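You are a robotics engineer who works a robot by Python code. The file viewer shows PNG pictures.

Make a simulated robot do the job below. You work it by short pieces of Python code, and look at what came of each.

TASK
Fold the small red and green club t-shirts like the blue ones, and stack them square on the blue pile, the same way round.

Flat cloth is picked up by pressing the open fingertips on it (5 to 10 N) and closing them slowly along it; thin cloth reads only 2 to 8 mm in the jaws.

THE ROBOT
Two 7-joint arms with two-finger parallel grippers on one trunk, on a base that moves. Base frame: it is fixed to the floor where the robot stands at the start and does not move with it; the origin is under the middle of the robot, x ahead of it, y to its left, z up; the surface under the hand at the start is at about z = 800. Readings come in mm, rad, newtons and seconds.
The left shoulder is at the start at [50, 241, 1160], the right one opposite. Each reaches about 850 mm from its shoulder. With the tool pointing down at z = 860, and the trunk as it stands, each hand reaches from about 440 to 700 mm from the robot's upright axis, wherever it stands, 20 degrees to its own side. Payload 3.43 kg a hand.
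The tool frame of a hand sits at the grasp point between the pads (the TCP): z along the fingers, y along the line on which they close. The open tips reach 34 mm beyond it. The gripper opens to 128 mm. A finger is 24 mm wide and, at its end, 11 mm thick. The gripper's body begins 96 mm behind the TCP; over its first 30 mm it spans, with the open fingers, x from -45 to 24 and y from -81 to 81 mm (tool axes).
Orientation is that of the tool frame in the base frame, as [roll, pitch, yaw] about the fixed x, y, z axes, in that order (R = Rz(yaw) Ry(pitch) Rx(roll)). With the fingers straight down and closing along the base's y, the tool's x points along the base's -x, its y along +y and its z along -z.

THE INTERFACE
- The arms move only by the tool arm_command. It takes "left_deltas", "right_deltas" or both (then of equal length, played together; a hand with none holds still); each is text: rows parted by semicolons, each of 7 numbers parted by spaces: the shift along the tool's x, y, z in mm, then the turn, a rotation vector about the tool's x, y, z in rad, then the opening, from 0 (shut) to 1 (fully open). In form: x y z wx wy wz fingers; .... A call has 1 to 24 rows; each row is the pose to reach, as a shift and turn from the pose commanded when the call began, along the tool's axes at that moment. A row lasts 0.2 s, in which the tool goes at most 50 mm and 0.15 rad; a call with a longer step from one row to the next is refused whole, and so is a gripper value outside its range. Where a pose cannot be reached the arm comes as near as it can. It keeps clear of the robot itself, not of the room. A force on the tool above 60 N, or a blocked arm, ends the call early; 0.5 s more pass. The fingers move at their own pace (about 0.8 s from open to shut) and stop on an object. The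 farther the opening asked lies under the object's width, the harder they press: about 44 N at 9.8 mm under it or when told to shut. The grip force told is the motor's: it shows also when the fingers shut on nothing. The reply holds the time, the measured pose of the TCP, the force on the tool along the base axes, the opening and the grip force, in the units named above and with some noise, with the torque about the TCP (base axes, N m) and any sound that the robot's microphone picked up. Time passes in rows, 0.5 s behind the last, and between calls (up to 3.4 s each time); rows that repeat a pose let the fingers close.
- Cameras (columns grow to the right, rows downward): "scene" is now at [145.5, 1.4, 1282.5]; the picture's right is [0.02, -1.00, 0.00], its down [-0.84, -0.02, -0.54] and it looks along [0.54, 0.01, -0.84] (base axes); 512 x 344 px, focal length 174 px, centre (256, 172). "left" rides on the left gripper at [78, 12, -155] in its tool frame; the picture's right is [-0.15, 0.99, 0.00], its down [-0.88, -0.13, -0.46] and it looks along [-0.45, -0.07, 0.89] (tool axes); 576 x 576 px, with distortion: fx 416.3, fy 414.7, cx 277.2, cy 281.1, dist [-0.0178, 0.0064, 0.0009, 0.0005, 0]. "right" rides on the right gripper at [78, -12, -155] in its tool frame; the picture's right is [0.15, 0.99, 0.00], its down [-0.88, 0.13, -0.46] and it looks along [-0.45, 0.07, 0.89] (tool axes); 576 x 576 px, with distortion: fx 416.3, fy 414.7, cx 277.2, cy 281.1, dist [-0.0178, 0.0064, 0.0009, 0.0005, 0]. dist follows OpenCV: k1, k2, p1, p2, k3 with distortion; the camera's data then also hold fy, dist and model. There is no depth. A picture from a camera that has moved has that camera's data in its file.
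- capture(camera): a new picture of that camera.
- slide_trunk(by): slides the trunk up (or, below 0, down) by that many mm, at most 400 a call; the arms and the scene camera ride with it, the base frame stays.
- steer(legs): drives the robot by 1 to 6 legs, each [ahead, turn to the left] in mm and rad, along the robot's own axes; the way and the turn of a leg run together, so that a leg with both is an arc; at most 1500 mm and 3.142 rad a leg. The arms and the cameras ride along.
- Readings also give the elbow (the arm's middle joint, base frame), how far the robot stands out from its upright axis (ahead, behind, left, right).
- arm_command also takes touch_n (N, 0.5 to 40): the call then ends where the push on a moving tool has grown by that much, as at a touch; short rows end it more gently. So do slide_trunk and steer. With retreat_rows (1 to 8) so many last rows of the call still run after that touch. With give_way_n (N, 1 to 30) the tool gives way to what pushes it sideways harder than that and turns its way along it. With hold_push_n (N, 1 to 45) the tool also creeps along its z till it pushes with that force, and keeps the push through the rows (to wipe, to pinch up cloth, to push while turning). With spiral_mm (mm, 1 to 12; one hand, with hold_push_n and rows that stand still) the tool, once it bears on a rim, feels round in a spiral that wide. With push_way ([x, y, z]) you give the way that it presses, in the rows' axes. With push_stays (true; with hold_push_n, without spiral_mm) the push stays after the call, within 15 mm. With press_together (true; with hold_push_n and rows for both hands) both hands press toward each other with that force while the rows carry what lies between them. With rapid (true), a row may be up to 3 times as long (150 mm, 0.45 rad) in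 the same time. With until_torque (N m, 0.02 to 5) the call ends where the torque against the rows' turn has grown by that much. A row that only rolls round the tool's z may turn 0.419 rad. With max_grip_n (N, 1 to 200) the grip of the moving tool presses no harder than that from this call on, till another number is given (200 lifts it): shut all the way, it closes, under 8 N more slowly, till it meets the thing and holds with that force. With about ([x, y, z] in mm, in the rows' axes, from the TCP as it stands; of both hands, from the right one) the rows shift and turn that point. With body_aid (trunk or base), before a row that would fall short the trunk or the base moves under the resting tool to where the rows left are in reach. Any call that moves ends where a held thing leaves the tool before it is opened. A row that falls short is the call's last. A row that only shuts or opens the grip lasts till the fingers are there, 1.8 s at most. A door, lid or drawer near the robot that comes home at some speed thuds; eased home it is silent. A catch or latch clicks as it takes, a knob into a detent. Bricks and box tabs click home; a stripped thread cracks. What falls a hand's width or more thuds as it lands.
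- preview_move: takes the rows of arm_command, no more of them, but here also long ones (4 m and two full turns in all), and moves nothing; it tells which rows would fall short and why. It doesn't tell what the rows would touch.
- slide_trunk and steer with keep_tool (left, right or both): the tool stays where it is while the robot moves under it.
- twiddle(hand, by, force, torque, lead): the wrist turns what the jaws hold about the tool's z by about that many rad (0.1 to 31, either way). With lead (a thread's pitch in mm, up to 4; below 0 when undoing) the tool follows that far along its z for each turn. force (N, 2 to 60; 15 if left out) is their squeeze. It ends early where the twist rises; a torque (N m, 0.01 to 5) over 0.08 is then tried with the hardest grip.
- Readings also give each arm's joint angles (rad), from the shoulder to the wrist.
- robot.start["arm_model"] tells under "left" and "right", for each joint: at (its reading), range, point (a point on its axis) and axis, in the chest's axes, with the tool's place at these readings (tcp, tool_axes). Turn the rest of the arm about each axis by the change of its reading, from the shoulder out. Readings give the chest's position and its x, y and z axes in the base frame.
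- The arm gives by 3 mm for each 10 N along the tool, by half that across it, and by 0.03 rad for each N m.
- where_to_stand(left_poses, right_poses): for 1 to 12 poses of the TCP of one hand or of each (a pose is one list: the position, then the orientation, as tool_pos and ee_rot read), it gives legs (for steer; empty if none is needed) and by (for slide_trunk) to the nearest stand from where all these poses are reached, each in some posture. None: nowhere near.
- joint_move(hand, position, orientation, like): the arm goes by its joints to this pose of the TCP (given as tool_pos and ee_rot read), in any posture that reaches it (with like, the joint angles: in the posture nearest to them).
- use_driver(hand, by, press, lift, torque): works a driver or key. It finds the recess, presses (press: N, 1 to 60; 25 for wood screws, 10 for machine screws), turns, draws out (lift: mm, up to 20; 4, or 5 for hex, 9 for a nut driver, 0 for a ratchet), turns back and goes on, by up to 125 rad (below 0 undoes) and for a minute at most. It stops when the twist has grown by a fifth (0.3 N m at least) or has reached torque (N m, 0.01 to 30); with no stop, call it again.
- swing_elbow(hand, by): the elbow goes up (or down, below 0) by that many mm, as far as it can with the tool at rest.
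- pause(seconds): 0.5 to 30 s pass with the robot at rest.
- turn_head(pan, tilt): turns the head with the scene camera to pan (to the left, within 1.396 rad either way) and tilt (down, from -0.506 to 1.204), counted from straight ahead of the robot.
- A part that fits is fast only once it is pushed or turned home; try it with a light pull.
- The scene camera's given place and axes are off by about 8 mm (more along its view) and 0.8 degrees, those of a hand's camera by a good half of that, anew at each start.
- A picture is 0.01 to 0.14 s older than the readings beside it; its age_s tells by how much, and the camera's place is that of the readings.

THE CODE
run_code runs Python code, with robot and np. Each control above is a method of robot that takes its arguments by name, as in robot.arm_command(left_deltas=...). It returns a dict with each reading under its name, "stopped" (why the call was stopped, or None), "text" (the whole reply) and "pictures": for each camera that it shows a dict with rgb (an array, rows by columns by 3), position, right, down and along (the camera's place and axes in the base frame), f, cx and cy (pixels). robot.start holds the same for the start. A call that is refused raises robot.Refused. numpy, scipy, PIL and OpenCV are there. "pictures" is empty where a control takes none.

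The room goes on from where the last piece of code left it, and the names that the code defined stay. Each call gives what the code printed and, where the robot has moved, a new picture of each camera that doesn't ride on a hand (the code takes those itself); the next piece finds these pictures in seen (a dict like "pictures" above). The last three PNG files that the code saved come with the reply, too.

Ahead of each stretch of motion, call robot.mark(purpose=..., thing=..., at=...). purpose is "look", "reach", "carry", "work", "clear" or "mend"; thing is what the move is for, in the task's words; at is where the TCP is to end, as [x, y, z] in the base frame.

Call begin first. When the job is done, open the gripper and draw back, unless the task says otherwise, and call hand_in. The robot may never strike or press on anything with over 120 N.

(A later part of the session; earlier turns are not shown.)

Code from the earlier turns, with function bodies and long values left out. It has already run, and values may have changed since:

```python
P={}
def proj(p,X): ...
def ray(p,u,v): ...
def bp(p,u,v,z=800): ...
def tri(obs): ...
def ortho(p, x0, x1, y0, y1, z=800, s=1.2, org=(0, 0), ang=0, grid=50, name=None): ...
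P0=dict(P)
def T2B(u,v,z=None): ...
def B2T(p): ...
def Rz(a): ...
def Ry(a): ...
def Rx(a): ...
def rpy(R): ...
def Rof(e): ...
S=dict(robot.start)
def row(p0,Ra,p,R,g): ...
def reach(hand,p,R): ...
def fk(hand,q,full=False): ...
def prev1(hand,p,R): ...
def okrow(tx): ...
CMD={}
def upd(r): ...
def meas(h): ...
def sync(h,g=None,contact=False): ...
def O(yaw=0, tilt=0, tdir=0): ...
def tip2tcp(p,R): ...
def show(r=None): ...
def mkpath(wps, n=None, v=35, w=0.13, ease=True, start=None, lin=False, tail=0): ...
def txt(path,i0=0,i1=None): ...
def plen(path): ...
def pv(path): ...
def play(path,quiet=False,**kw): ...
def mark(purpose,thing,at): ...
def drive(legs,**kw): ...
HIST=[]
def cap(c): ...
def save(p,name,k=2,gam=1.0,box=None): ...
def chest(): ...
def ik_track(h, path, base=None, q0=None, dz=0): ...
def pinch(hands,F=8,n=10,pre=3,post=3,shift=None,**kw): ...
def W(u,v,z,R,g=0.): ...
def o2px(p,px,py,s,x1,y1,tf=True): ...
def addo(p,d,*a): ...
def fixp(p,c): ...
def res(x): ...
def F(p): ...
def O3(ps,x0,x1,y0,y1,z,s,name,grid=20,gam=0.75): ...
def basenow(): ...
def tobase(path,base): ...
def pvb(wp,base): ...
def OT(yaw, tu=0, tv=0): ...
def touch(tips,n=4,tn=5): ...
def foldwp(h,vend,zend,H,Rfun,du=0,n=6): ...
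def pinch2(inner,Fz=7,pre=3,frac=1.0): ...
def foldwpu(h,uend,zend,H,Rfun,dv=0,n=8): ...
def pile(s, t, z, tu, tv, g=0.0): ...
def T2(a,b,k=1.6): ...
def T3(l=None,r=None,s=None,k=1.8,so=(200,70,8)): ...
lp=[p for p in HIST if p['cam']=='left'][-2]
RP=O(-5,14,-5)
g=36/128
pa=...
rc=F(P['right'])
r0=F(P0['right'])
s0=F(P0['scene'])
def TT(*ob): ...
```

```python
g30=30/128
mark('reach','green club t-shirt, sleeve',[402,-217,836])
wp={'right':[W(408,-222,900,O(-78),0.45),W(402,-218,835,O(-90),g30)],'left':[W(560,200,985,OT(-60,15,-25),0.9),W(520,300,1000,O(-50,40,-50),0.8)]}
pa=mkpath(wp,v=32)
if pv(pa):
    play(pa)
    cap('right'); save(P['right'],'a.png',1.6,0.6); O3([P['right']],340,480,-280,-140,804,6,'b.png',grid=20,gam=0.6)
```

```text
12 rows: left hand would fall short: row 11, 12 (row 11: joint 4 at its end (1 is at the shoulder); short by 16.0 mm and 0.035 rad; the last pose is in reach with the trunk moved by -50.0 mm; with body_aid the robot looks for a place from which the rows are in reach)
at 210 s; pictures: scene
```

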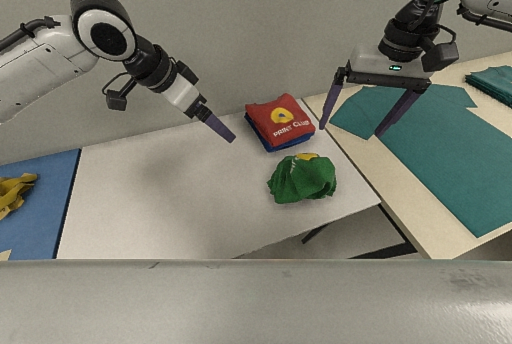

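```python
wp={'right':[W(408,-222,900,O(-78),0.45),W(402,-218,835,O(-90),g30)]}
pa=mkpath(wp,v=32)
if pv(pa):
    play(pa)
    cap('right'); save(P['right'],'a.png',1.6,0.6); O3([P['right']],340,480,-280,-140,804,6,'b.png',grid=20,gam=0.6)
```

```text
11 rows: every row is in reach
left tcp [584.5 104.5 995.7] tip [590.3  90.4 965.3] F [0.2, 3.9, 2.8] gap 126.8 grip 0.0 q [ 1.4   0.78 -1.2   1.94  1.41 -1.4   0.28] elb [ 497.  489. 1127.]
right tcp [ 400.9 -218.4  867.9] tip [ 400.7 -218.3  833.9] F [-0.3, 0.5, -0.1] gap 29.8 grip 0.1 q [ 1.65  0.94 -1.85  1.91 -1.6   1.35 -0.95] elb [ 152. -373. 1170.]
t 212.5 base(T) [ 81.5 164.4] -19.6 chest z 1160.2
>> right joints allow a turn about the tool's z of: [3.84, -1.92]
at 212 s; pictures: scene, a.png, b.png
```

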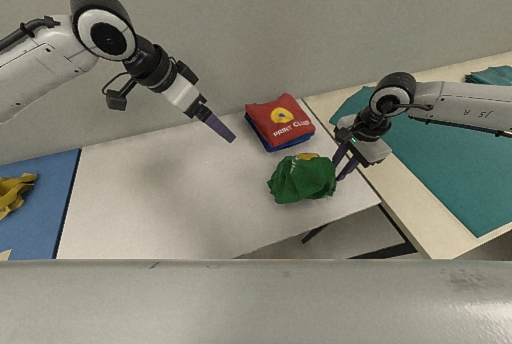

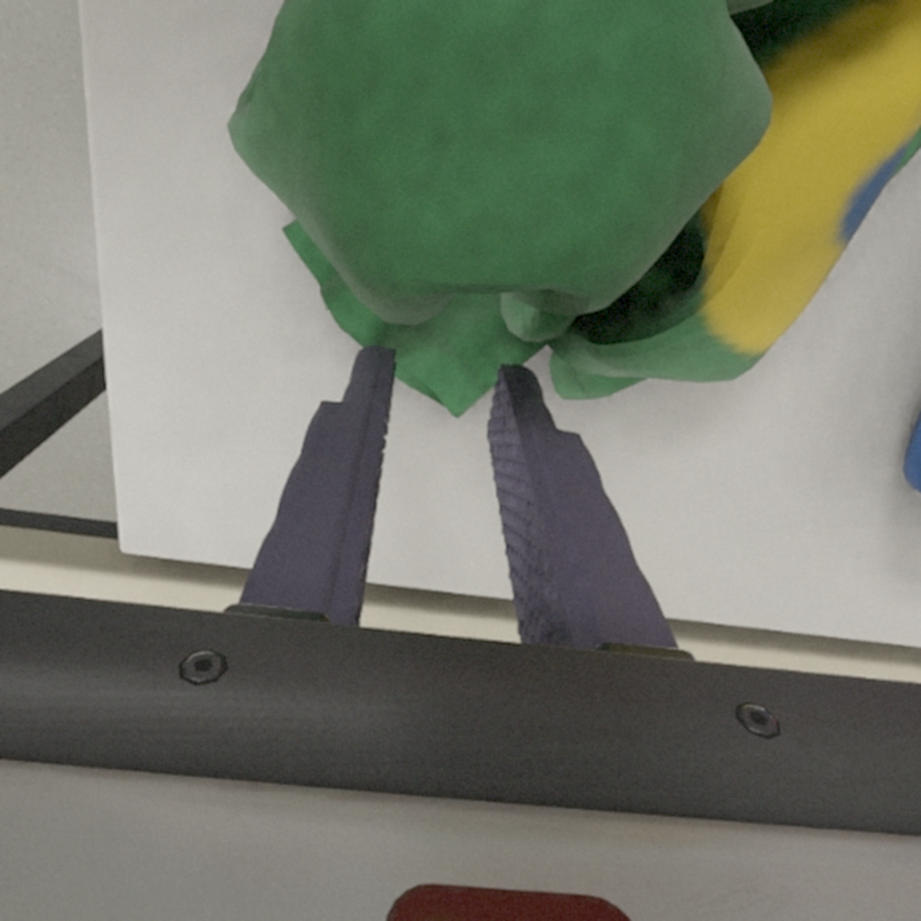

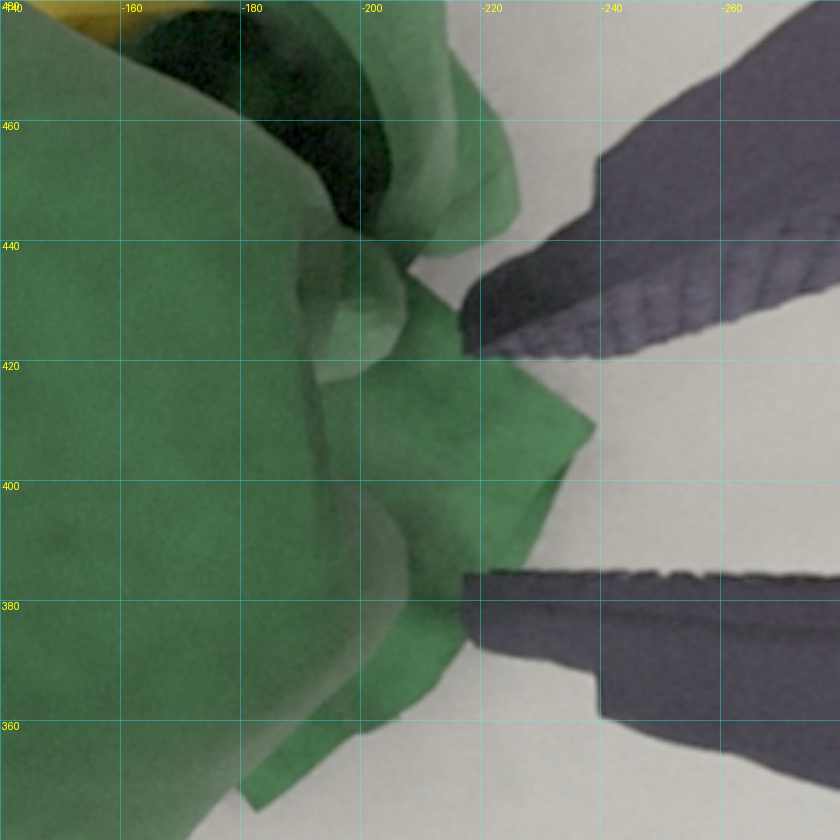

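```python
play(mkpath({'right':[W(402,-215,805,O(-90),g30)]},n=4),quiet=True)
r=pinch2({'right':(1,0)},pre=5,Fz=8,frac=0.3)
cap('right'); save(P['right'],'a.png',1.6,0.6)
if S['right_finger_gap']>1.2:
    wp={'right':[W(403,-215,860,O(-90)),W(425,-190,1050,OT(-90,12,8)),W(470,-140,1250,OT(-90,42,15)),W(510,-90,1440,OT(-90,68,15))]}
    pa=mkpath(wp,v=32)
    if pv(pa):
        mark('work','green club t-shirt: lift it by the sleeve',wp['right'][-1][0])
        play(pa)
        for c in('scene','left','right'): cap(c)
        save(P['left'],'b.png',1.6,0.7); save(P['scene'],'c.png',3,0.8)
```

```text
left tcp [584.1 104.8 995.9] tip [589.9  90.7 965.5] F [0.8, 2.3, 1.4] gap 126.8 grip 0.1 q [ 1.4   0.78 -1.2   1.94  1.41 -1.39  0.28] elb [ 497.  489. 1127.]
right tcp [ 404.9 -214.6  836.2] tip [ 404.8 -214.5  802.2] F [-2.9, 0.7, 8.4] gap 3.0 grip 43.7 q [ 1.6   0.91 -1.89  1.88 -1.65  1.28 -0.94] elb [ 163. -369. 1160.]
t 218.0 base(T) [ 81.5 164.4] -19.6 chest z 1160.6
>> right joints allow a turn about the tool's z of: [3.84, -1.92]
22 rows: every row is in reach
left tcp [584.6 104.6 995.7] tip [590.4  90.4 965.3] F [-0.1, 3.6, 1.5] gap 126.8 grip 0.2 q [ 1.4   0.78 -1.2   1.94  1.41 -1.4   0.28] elb [ 497.  489. 1127.]
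right tcp [ 478.4  -92.4 1450.5] tip [ 510.   -89.1 1438.3] F [-0.1, 1.5, -2.4] gap 2.8 grip 43.6 q [ 2.43  0.72 -1.31  1.7  -1.54  1.32 -0.54] elb [ 129. -313. 1350.]
t 223.1 base(T) [ 81.5 164.4] -19.6 chest z 1160.3
>> right joints allow a turn about the tool's z of: [3.491, -2.443]
at 225 s; pictures: scene, a.png, b.png, c.png
```

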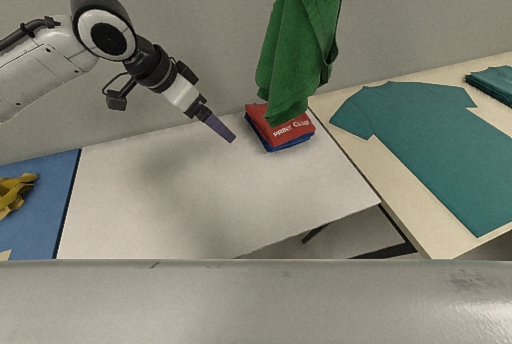

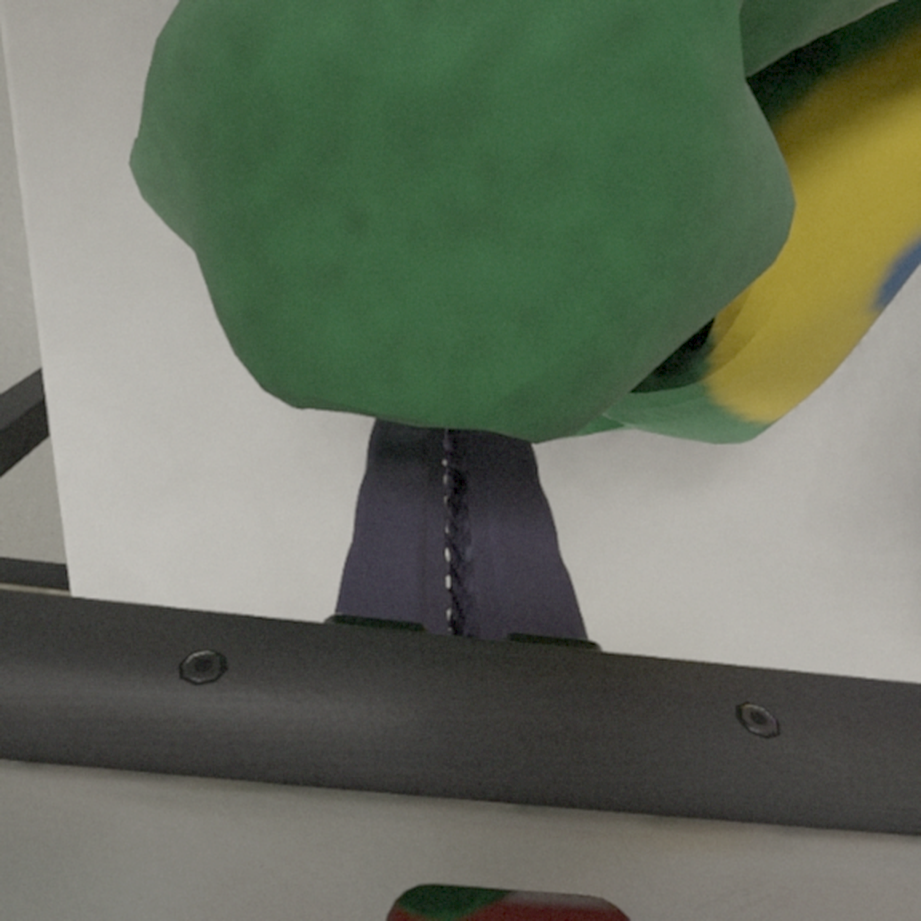

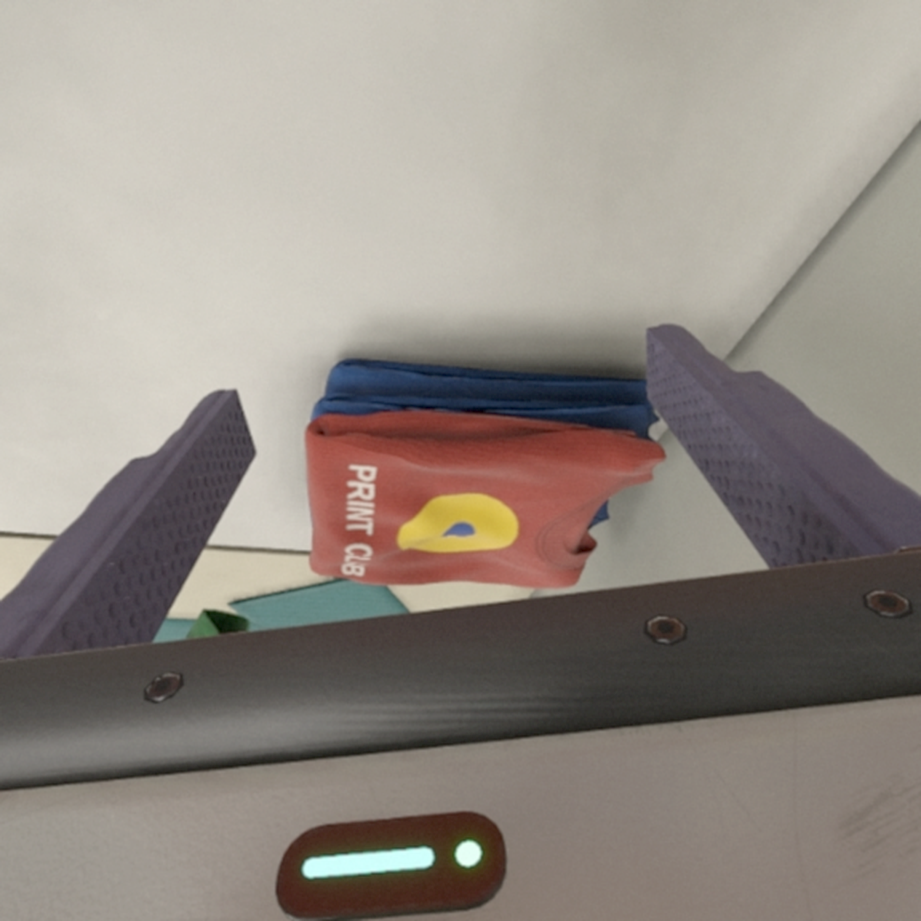

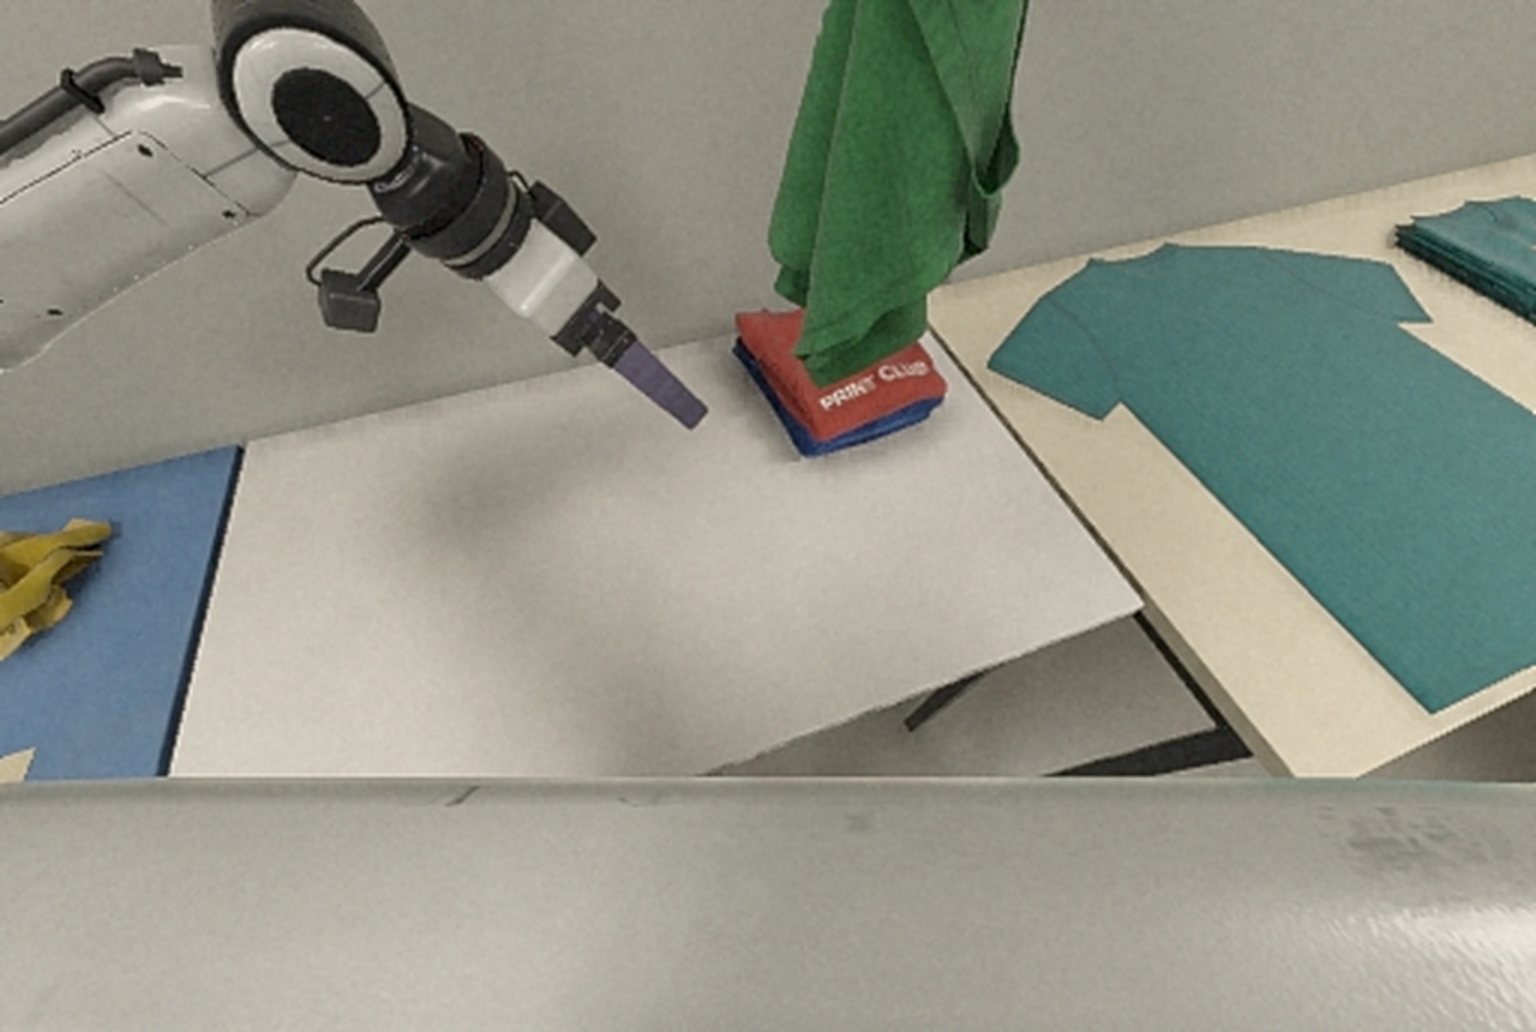

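```python
mark('carry','green club t-shirt',[550,130,1450])
drive([[0,0.47]])
mark('look','green club t-shirt',CMD['right'][0])
r=robot.turn_head(pan=0.0,tilt=0.4); upd(r)
for c in('scene','left','right'): cap(c)
save(P['scene'],'a.png',4.2,0.75,box=(160,0,400,344)); save(P['right'],'b.png',1.6,0.7)
```

```text
left tcp [557.5 334.5 995.5] tip [569.  324.4 965.1] F [-2.1, 2.9, 1.4] gap 126.8 grip 0.0 q [ 1.4   0.78 -1.2   1.94  1.41 -1.4   0.29] elb [ 309.  640. 1127.]
right tcp [ 550.7  110.6 1450.2] tip [ 577.5  127.5 1437.9] F [0.2, 2.1, -1.5] gap 2.8 grip 44.1 q [ 2.44  0.72 -1.31  1.7  -1.54  1.33 -0.55] elb [ 337. -242. 1350.]
t 227.4 base(T) [ 84.5 164.5] 7.0 chest z 1160.4
at 231 s; pictures: scene, a.png, b.png
```

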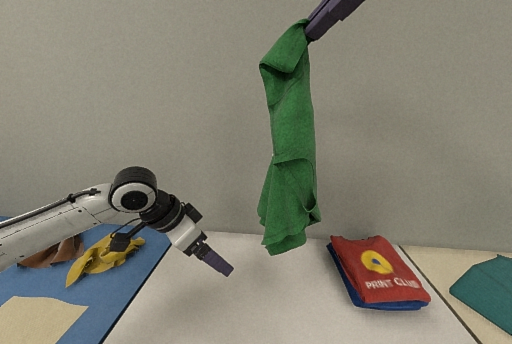

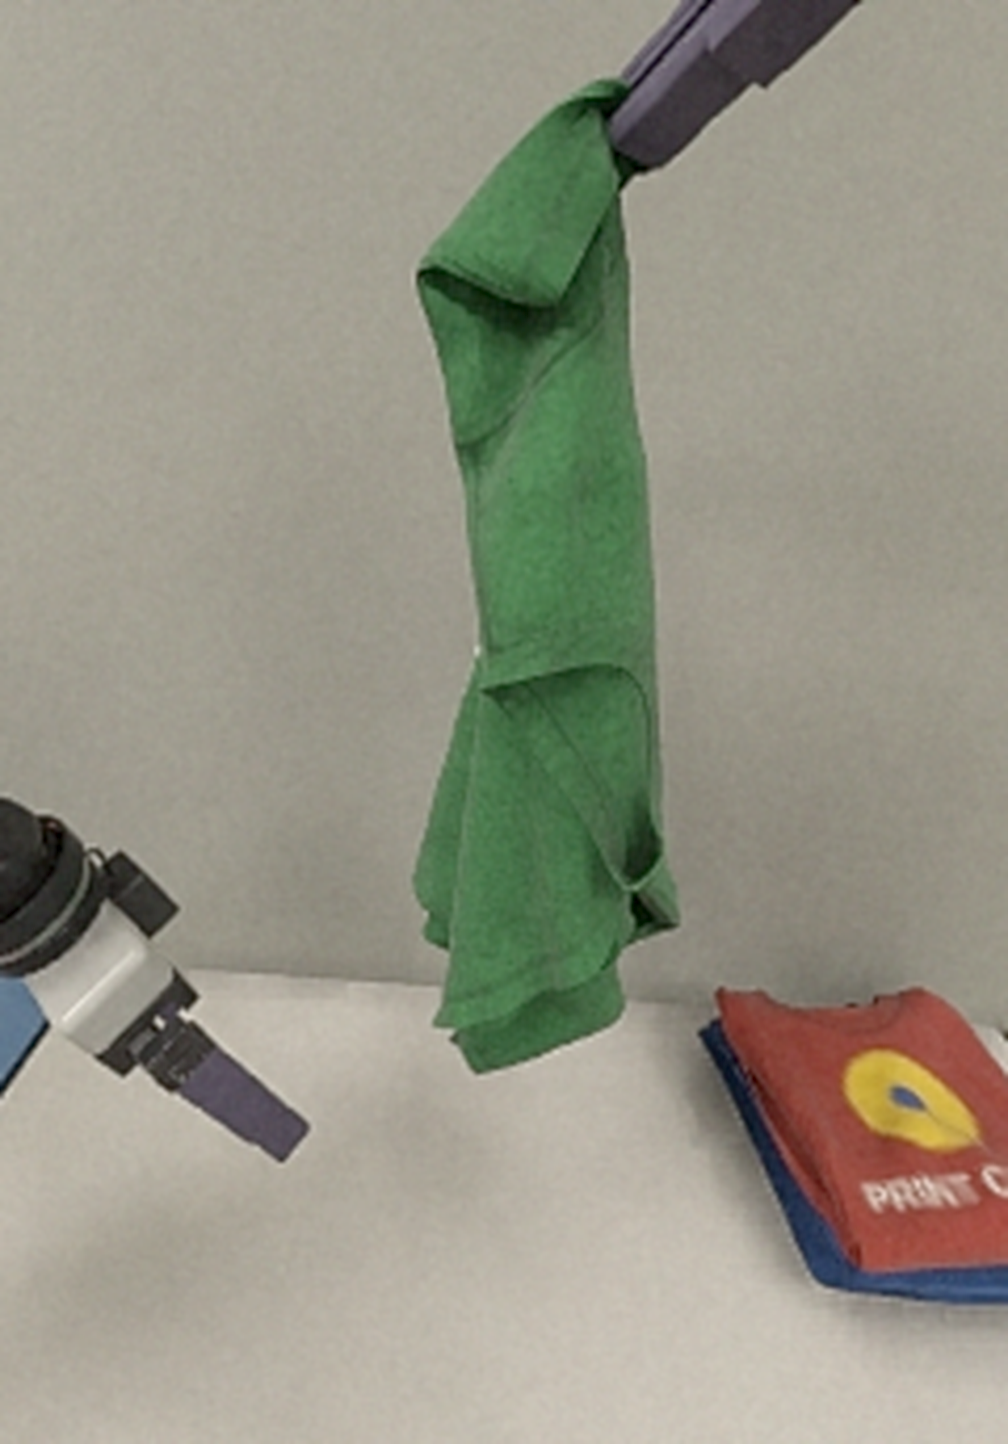

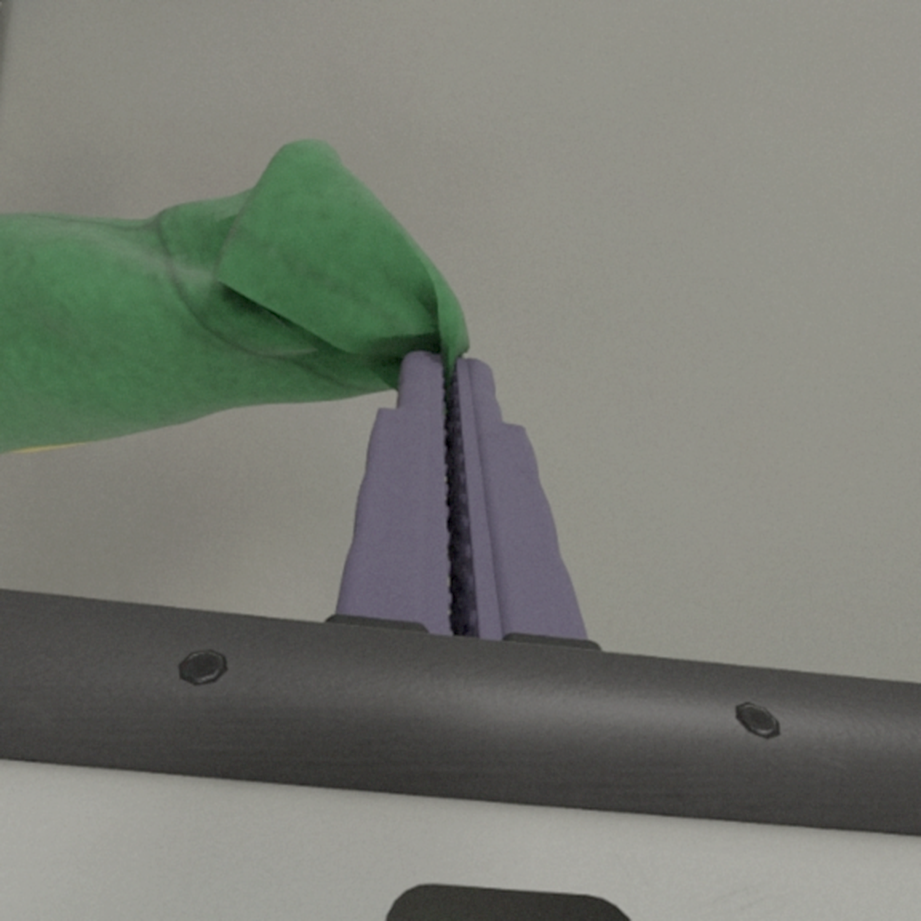

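```python
RV=O(-62,78,-62)
mark('reach','green club t-shirt, hem corner',[560,160,970])
wp={'left':[W(515,255,985,RV,1.0)]}
pa=mkpath(wp,v=30)
if pv(pa):
    play(pa)
    for c in('scene','left'): cap(c)
    save(P['left'],'a.png',2.2,0.65); save(P['scene'],'b.png',9,0.75,box=(220,130,350,270))
```

```text
10 rows: every row is in reach
left tcp [499.3 284.2 992. ] tip [514.9 254.8 984.9] F [-0.7, 5.8, -1.0] gap 126.8 grip 0.1 q [ 0.62  1.12 -0.91  2.17  2.03 -0.36 -0.92] elb [ 168.  689. 1045.]
right tcp [ 550.7  110.8 1450.2] tip [ 577.5  127.8 1437.9] F [-0.2, 0.7, -0.9] gap 2.8 grip 44.1 q [ 2.44  0.72 -1.31  1.7  -1.54  1.33 -0.55] elb [ 337. -242. 1350.]
t 234.6 base(T) [ 84.5 164.5] 7.0 chest z 1160.4
>> left joints allow a turn about the tool's z of: [2.269, -4.538]
at 235 s; pictures: scene, a.png, b.png
```

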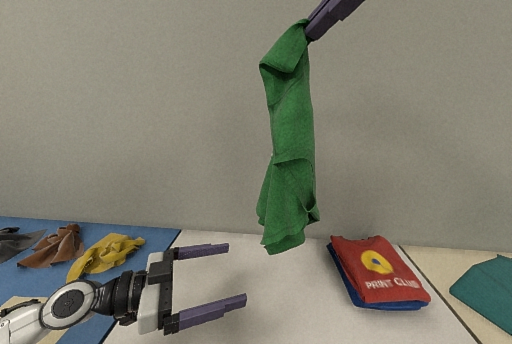

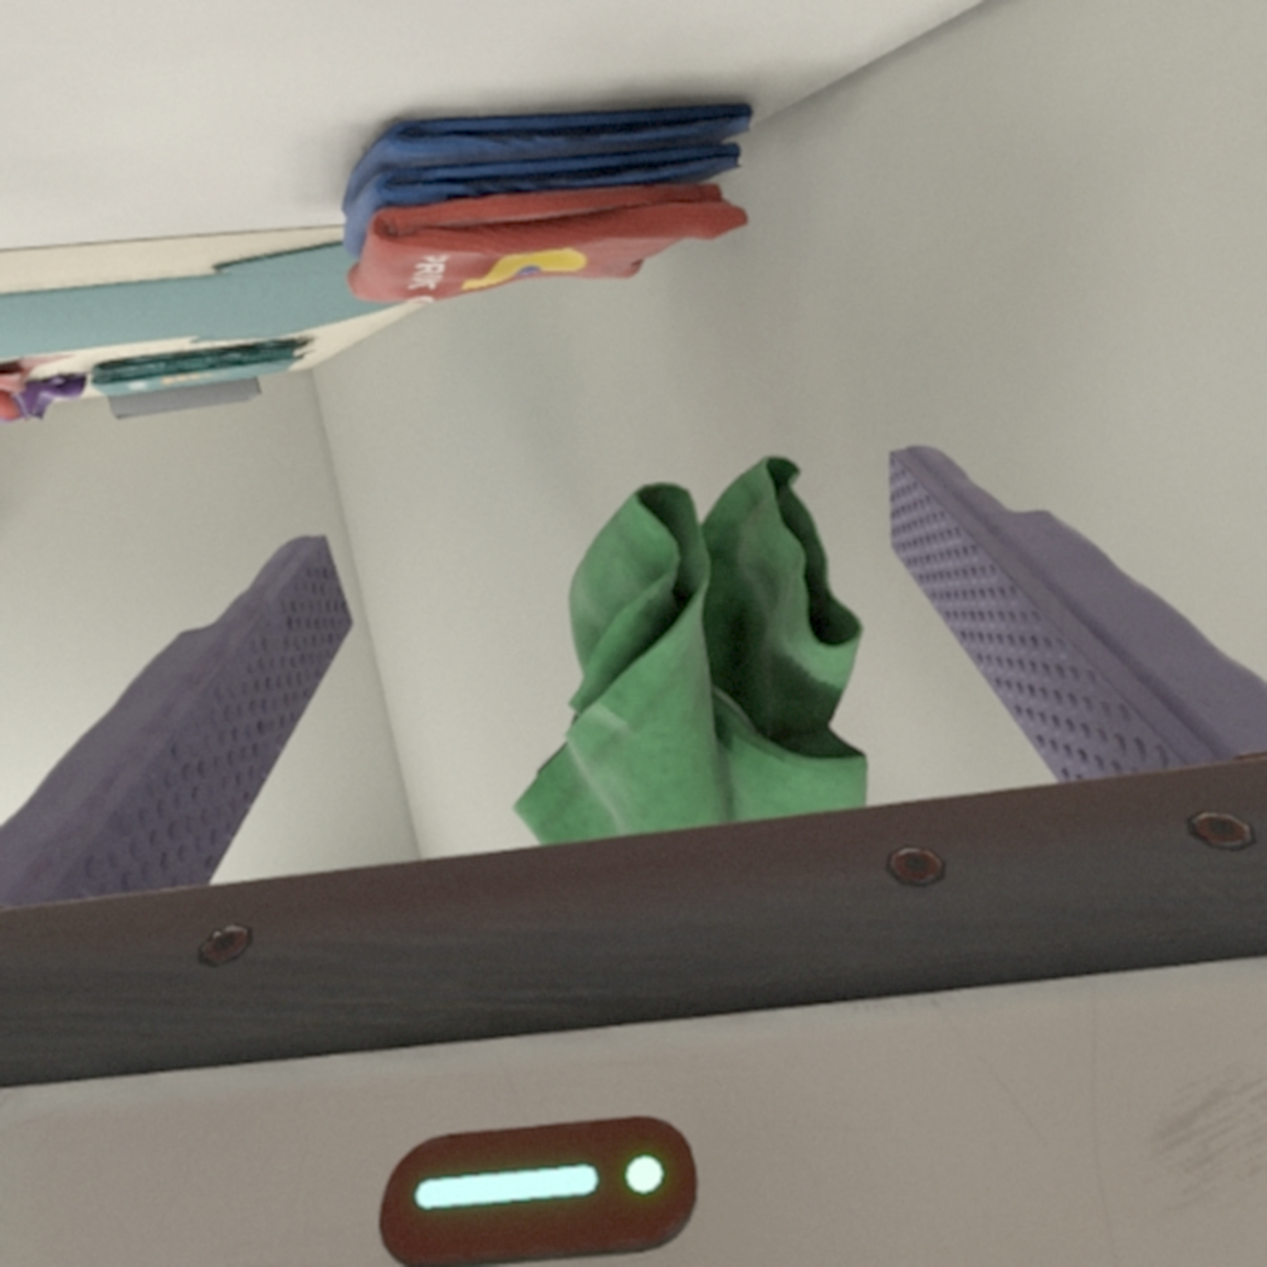

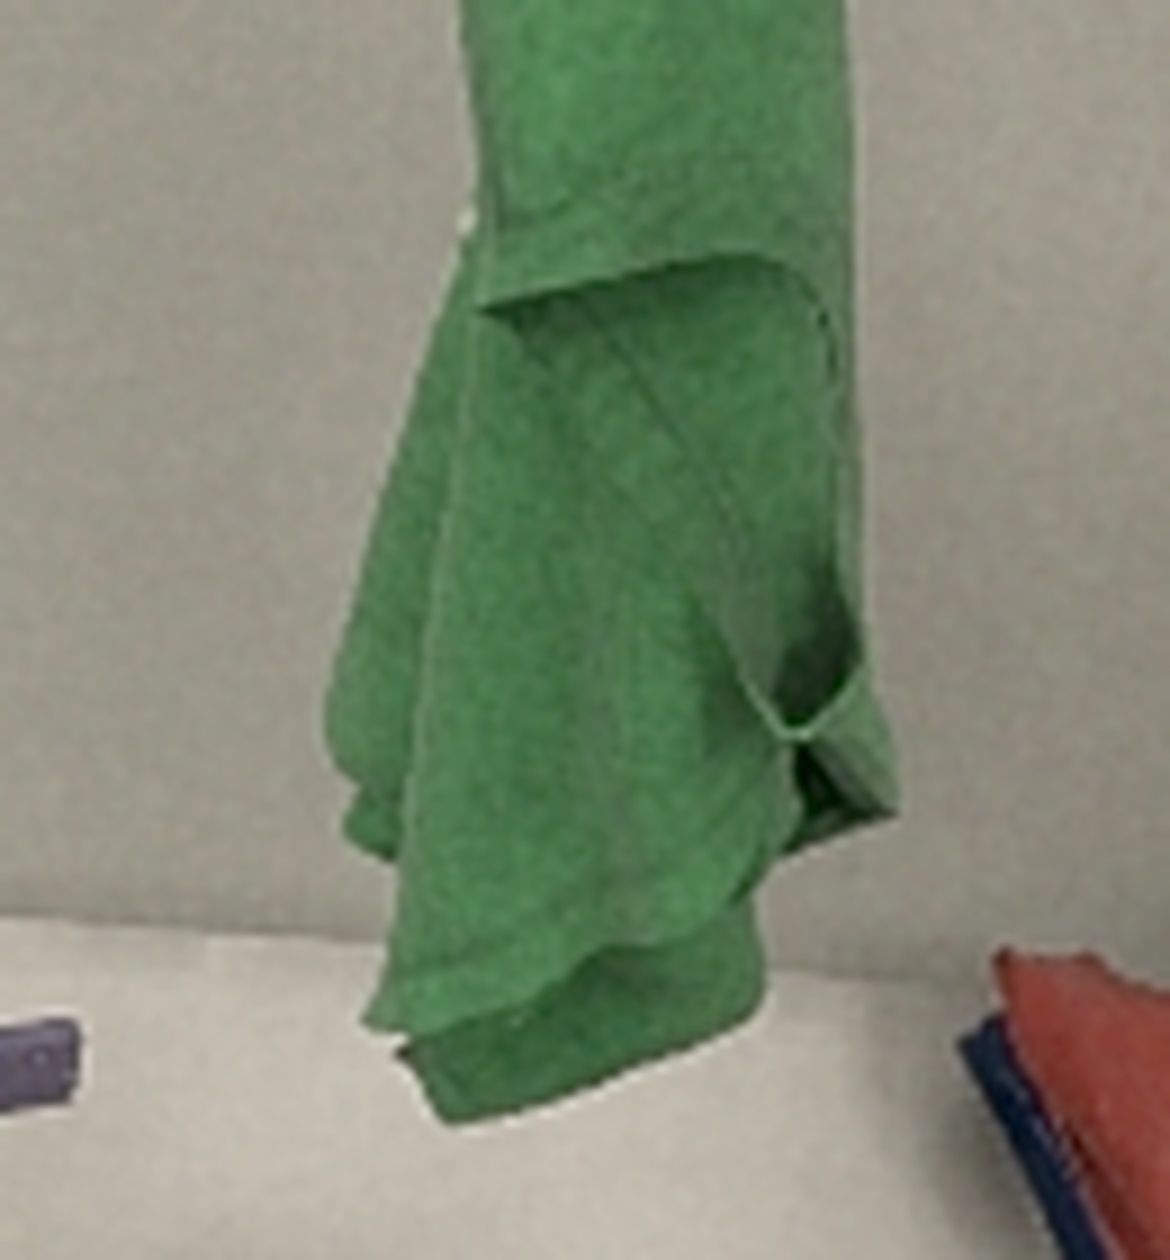

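```python
lc=F(P['left']); sc=F(P['scene']); LV1=lc; SV1=sc
Lp={'farTip':(775,458),'farCurl':(799,472),'f860':(860,630),'f865':(865,755),'nearTip':(640,490),'nearTip2':(685,487),'n575':(572,705),'n565':(566,738),'n515':(515,806)}
Sp={'s455':(455,1125),'s398':(398,1052),'s362':(362,1020),'s345':(345,835),'s325':(325,720),'s765':(765,1000),'s897':(897,812),'s795':(795,735)}
for a,pa_ in Lp.items():
    for b,pb in Sp.items():
        X,e=tri([(lc,pa_[0]/2.2,pa_[1]/2.2),(sc,220+pb[0]/9-.45,130+pb[1]/9-.45)])
        if np.linalg.norm(e[0])<5: print(a,b,B2T(X).round(),e)
for d in(250,300,350,400): print(d,B2T(lc['position']+d*ray(lc,775/2.2,458/2.2)).round(), (proj(sc,lc['position']+d*ray(lc,775/2.2,458/2.2))-[220,130])*9)
```

```text
farTip s362 [598. 206. 981.] [array([1.1, 0.7]), array([0.2, 0.3])]
farCurl s362 [601. 208. 984.] [array([-4.3, -2.5]), array([-0.6, -1.2])]
farCurl s795 [ 715.   62. 1009.] [array([0.9, 0.6]), array([0.2, 0.3])]
f860 s345 [ 616.  214. 1039.] [array([-2.5, -1.7]), array([-0.5, -0.7])]
f865 s325 [ 611.  218. 1081.] [array([-0.8, -0.6]), array([-0.2, -0.2])]
nearTip s455 [562. 178. 984.] [array([-1.5, -0.8]), array([-0.2, -0.5])]
nearTip s765 [607.  89. 996.] [array([-2.2, -1.2]), array([-0.4, -0.9])]
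nearTip2 s897 [ 666.   36. 1011.] [array([4. , 2.5]), array([1. , 1.8])]
n575 s398 [ 524.  191. 1046.] [array([2.1, 1.3]), array([0.3, 0.8])]
n575 s897 [ 569.   71. 1091.] [array([1. , 0.6]), array([0.3, 0.5])]
n565 s398 [ 519.  192. 1054.] [array([-0.2, -0.1]), array([-0. , -0.1])]
n565 s897 [ 559.   76. 1101.] [array([-1.3, -0.8]), array([-0.4, -0.6])]
n515 s398 [ 500.  190. 1072.] [array([1.4, 0.9]), array([0.2, 0.6])]
n515 s897 [ 529.   84. 1122.] [array([0.4, 0.2]), array([0.1, 0.2])]
250 [573. 241. 976.] [ 232.33239813 1092.05920675]
300 [601. 200. 981.] [ 379.12016993 1012.04975823]
350 [630. 160. 986.] [513.73642233 938.67462633]
400 [659. 119. 992.] [637.63476751 871.14149227]
at 235 s; pictures: none, as the robot has not moved
```

```python
RV2=O(-68,82,-68)
wp={'left':[W(585,255,992,RV2,62/128)]}
pa=mkpath(wp,v=22)
if pv(pa):
    play(pa)
    for c in('scene','left'): cap(c)
    save(P['left'],'a.png',2.2,0.65)
```

```text
6 rows: every row is in reach
left tcp [572.3 285.7 996.8] tip [584.9 254.4 992.2] F [-2.5, 5.1, -0.8] gap 62.2 grip 0.1 q [ 0.68  0.84 -0.8   1.78  2.22 -0.68 -1.19] elb [ 222.  647. 1001.]
right tcp [ 550.8  110.9 1450.2] tip [ 577.6  127.8 1437.9] F [-0.7, 1.4, -1.4] gap 2.8 grip 43.8 q [ 2.43  0.72 -1.31  1.7  -1.54  1.32 -0.54] elb [ 337. -242. 1351.]
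t 236.1 base(T) [ 84.5 164.5] 7.0 chest z 1161.2
>> left joints allow a turn about the tool's z of: [1.92, -4.538]
at 236 s; pictures: scene, a.png
```

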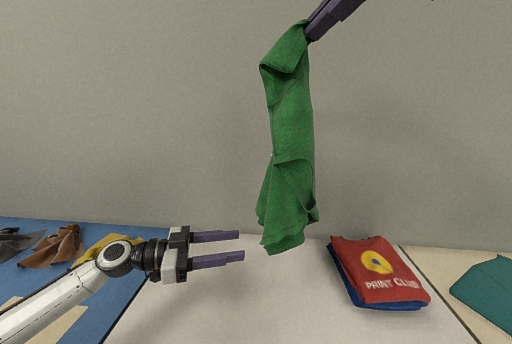

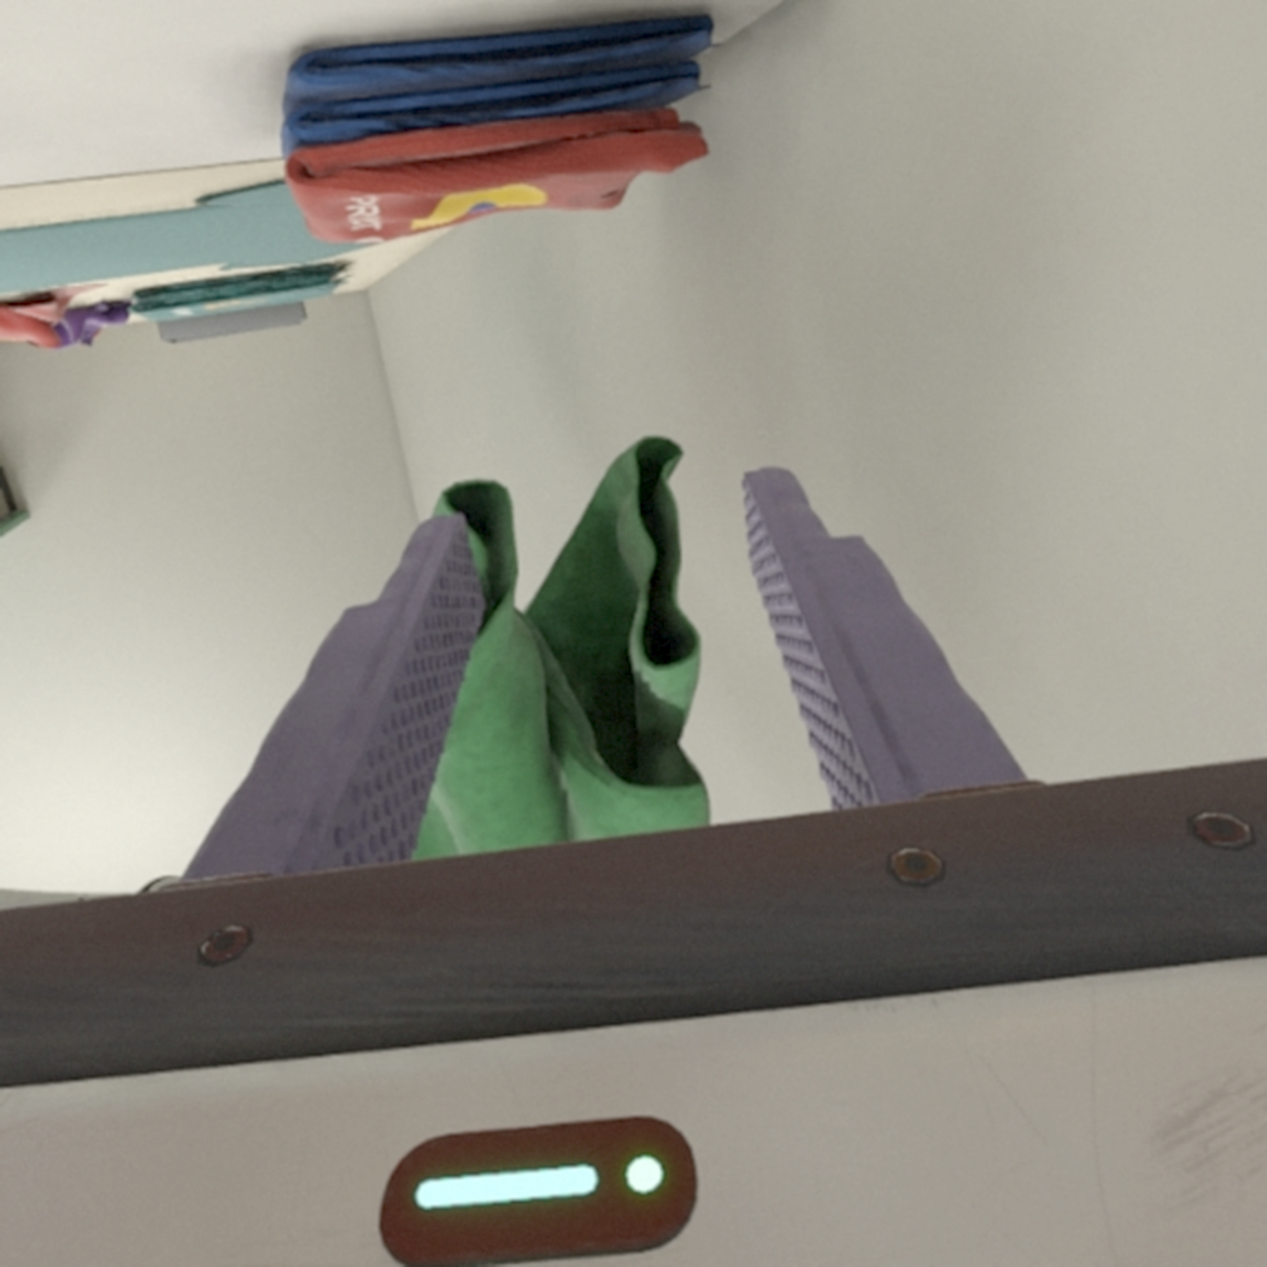

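```python
import inspect
show()
c2=F(P['left'])
for nm,a,b in [('tip',(775,458),(655,438)),('curl',(799,472),(683,453))]:
    r=tri([(LV1,a[0]/2.2,a[1]/2.2),(c2,b[0]/2.2,b[1]/2.2)])
    print(nm,r)
```

```text
left tcp [572.3 285.7 996.8] tip [584.9 254.4 992.2] F [-2.5, 5.1, -0.8] gap 62.2 grip 0.1 q [ 0.68  0.84 -0.8   1.78  2.22 -0.68 -1.19] elb [ 222.  647. 1001.]
right tcp [ 550.8  110.9 1450.2] tip [ 577.6  127.8 1437.9] F [-0.7, 1.4, -1.4] gap 2.8 grip 43.8 q [ 2.43  0.72 -1.31  1.7  -1.54  1.32 -0.54] elb [ 337. -242. 1351.]
t 236.1 base(T) [ 84.5 164.5] 7.0 chest z 1161.2
tip (array([660.98410043, -30.41346386, 989.36928798]), [array([-0.1, -0.1]), array([0.1, 0.2])])
curl (array([670.53431876, -30.35891426, 996.58115076]), [array([-0.1, -0.2]), array([0.1, 0.3])])
at 236 s; pictures: none, as the robot has not moved
```

```python
print(B2T(np.array([660.98,-30.41,989.4])),B2T(np.array([670.53,-30.36,996.6])))
pl=cap('left'); ps=cap('scene'); pr=cap('right')
save(pl,'l.png',2.2,0.7); save(ps,'s.png',2.5,0.75)
save(LV1,'l1.png',2.2,0.7)
```

```text
[647.77675731 134.92442769 989.4       ] [657.01429201 137.34784527 996.6       ]
at 236 s; pictures: l.png, s.png, l1.png
```

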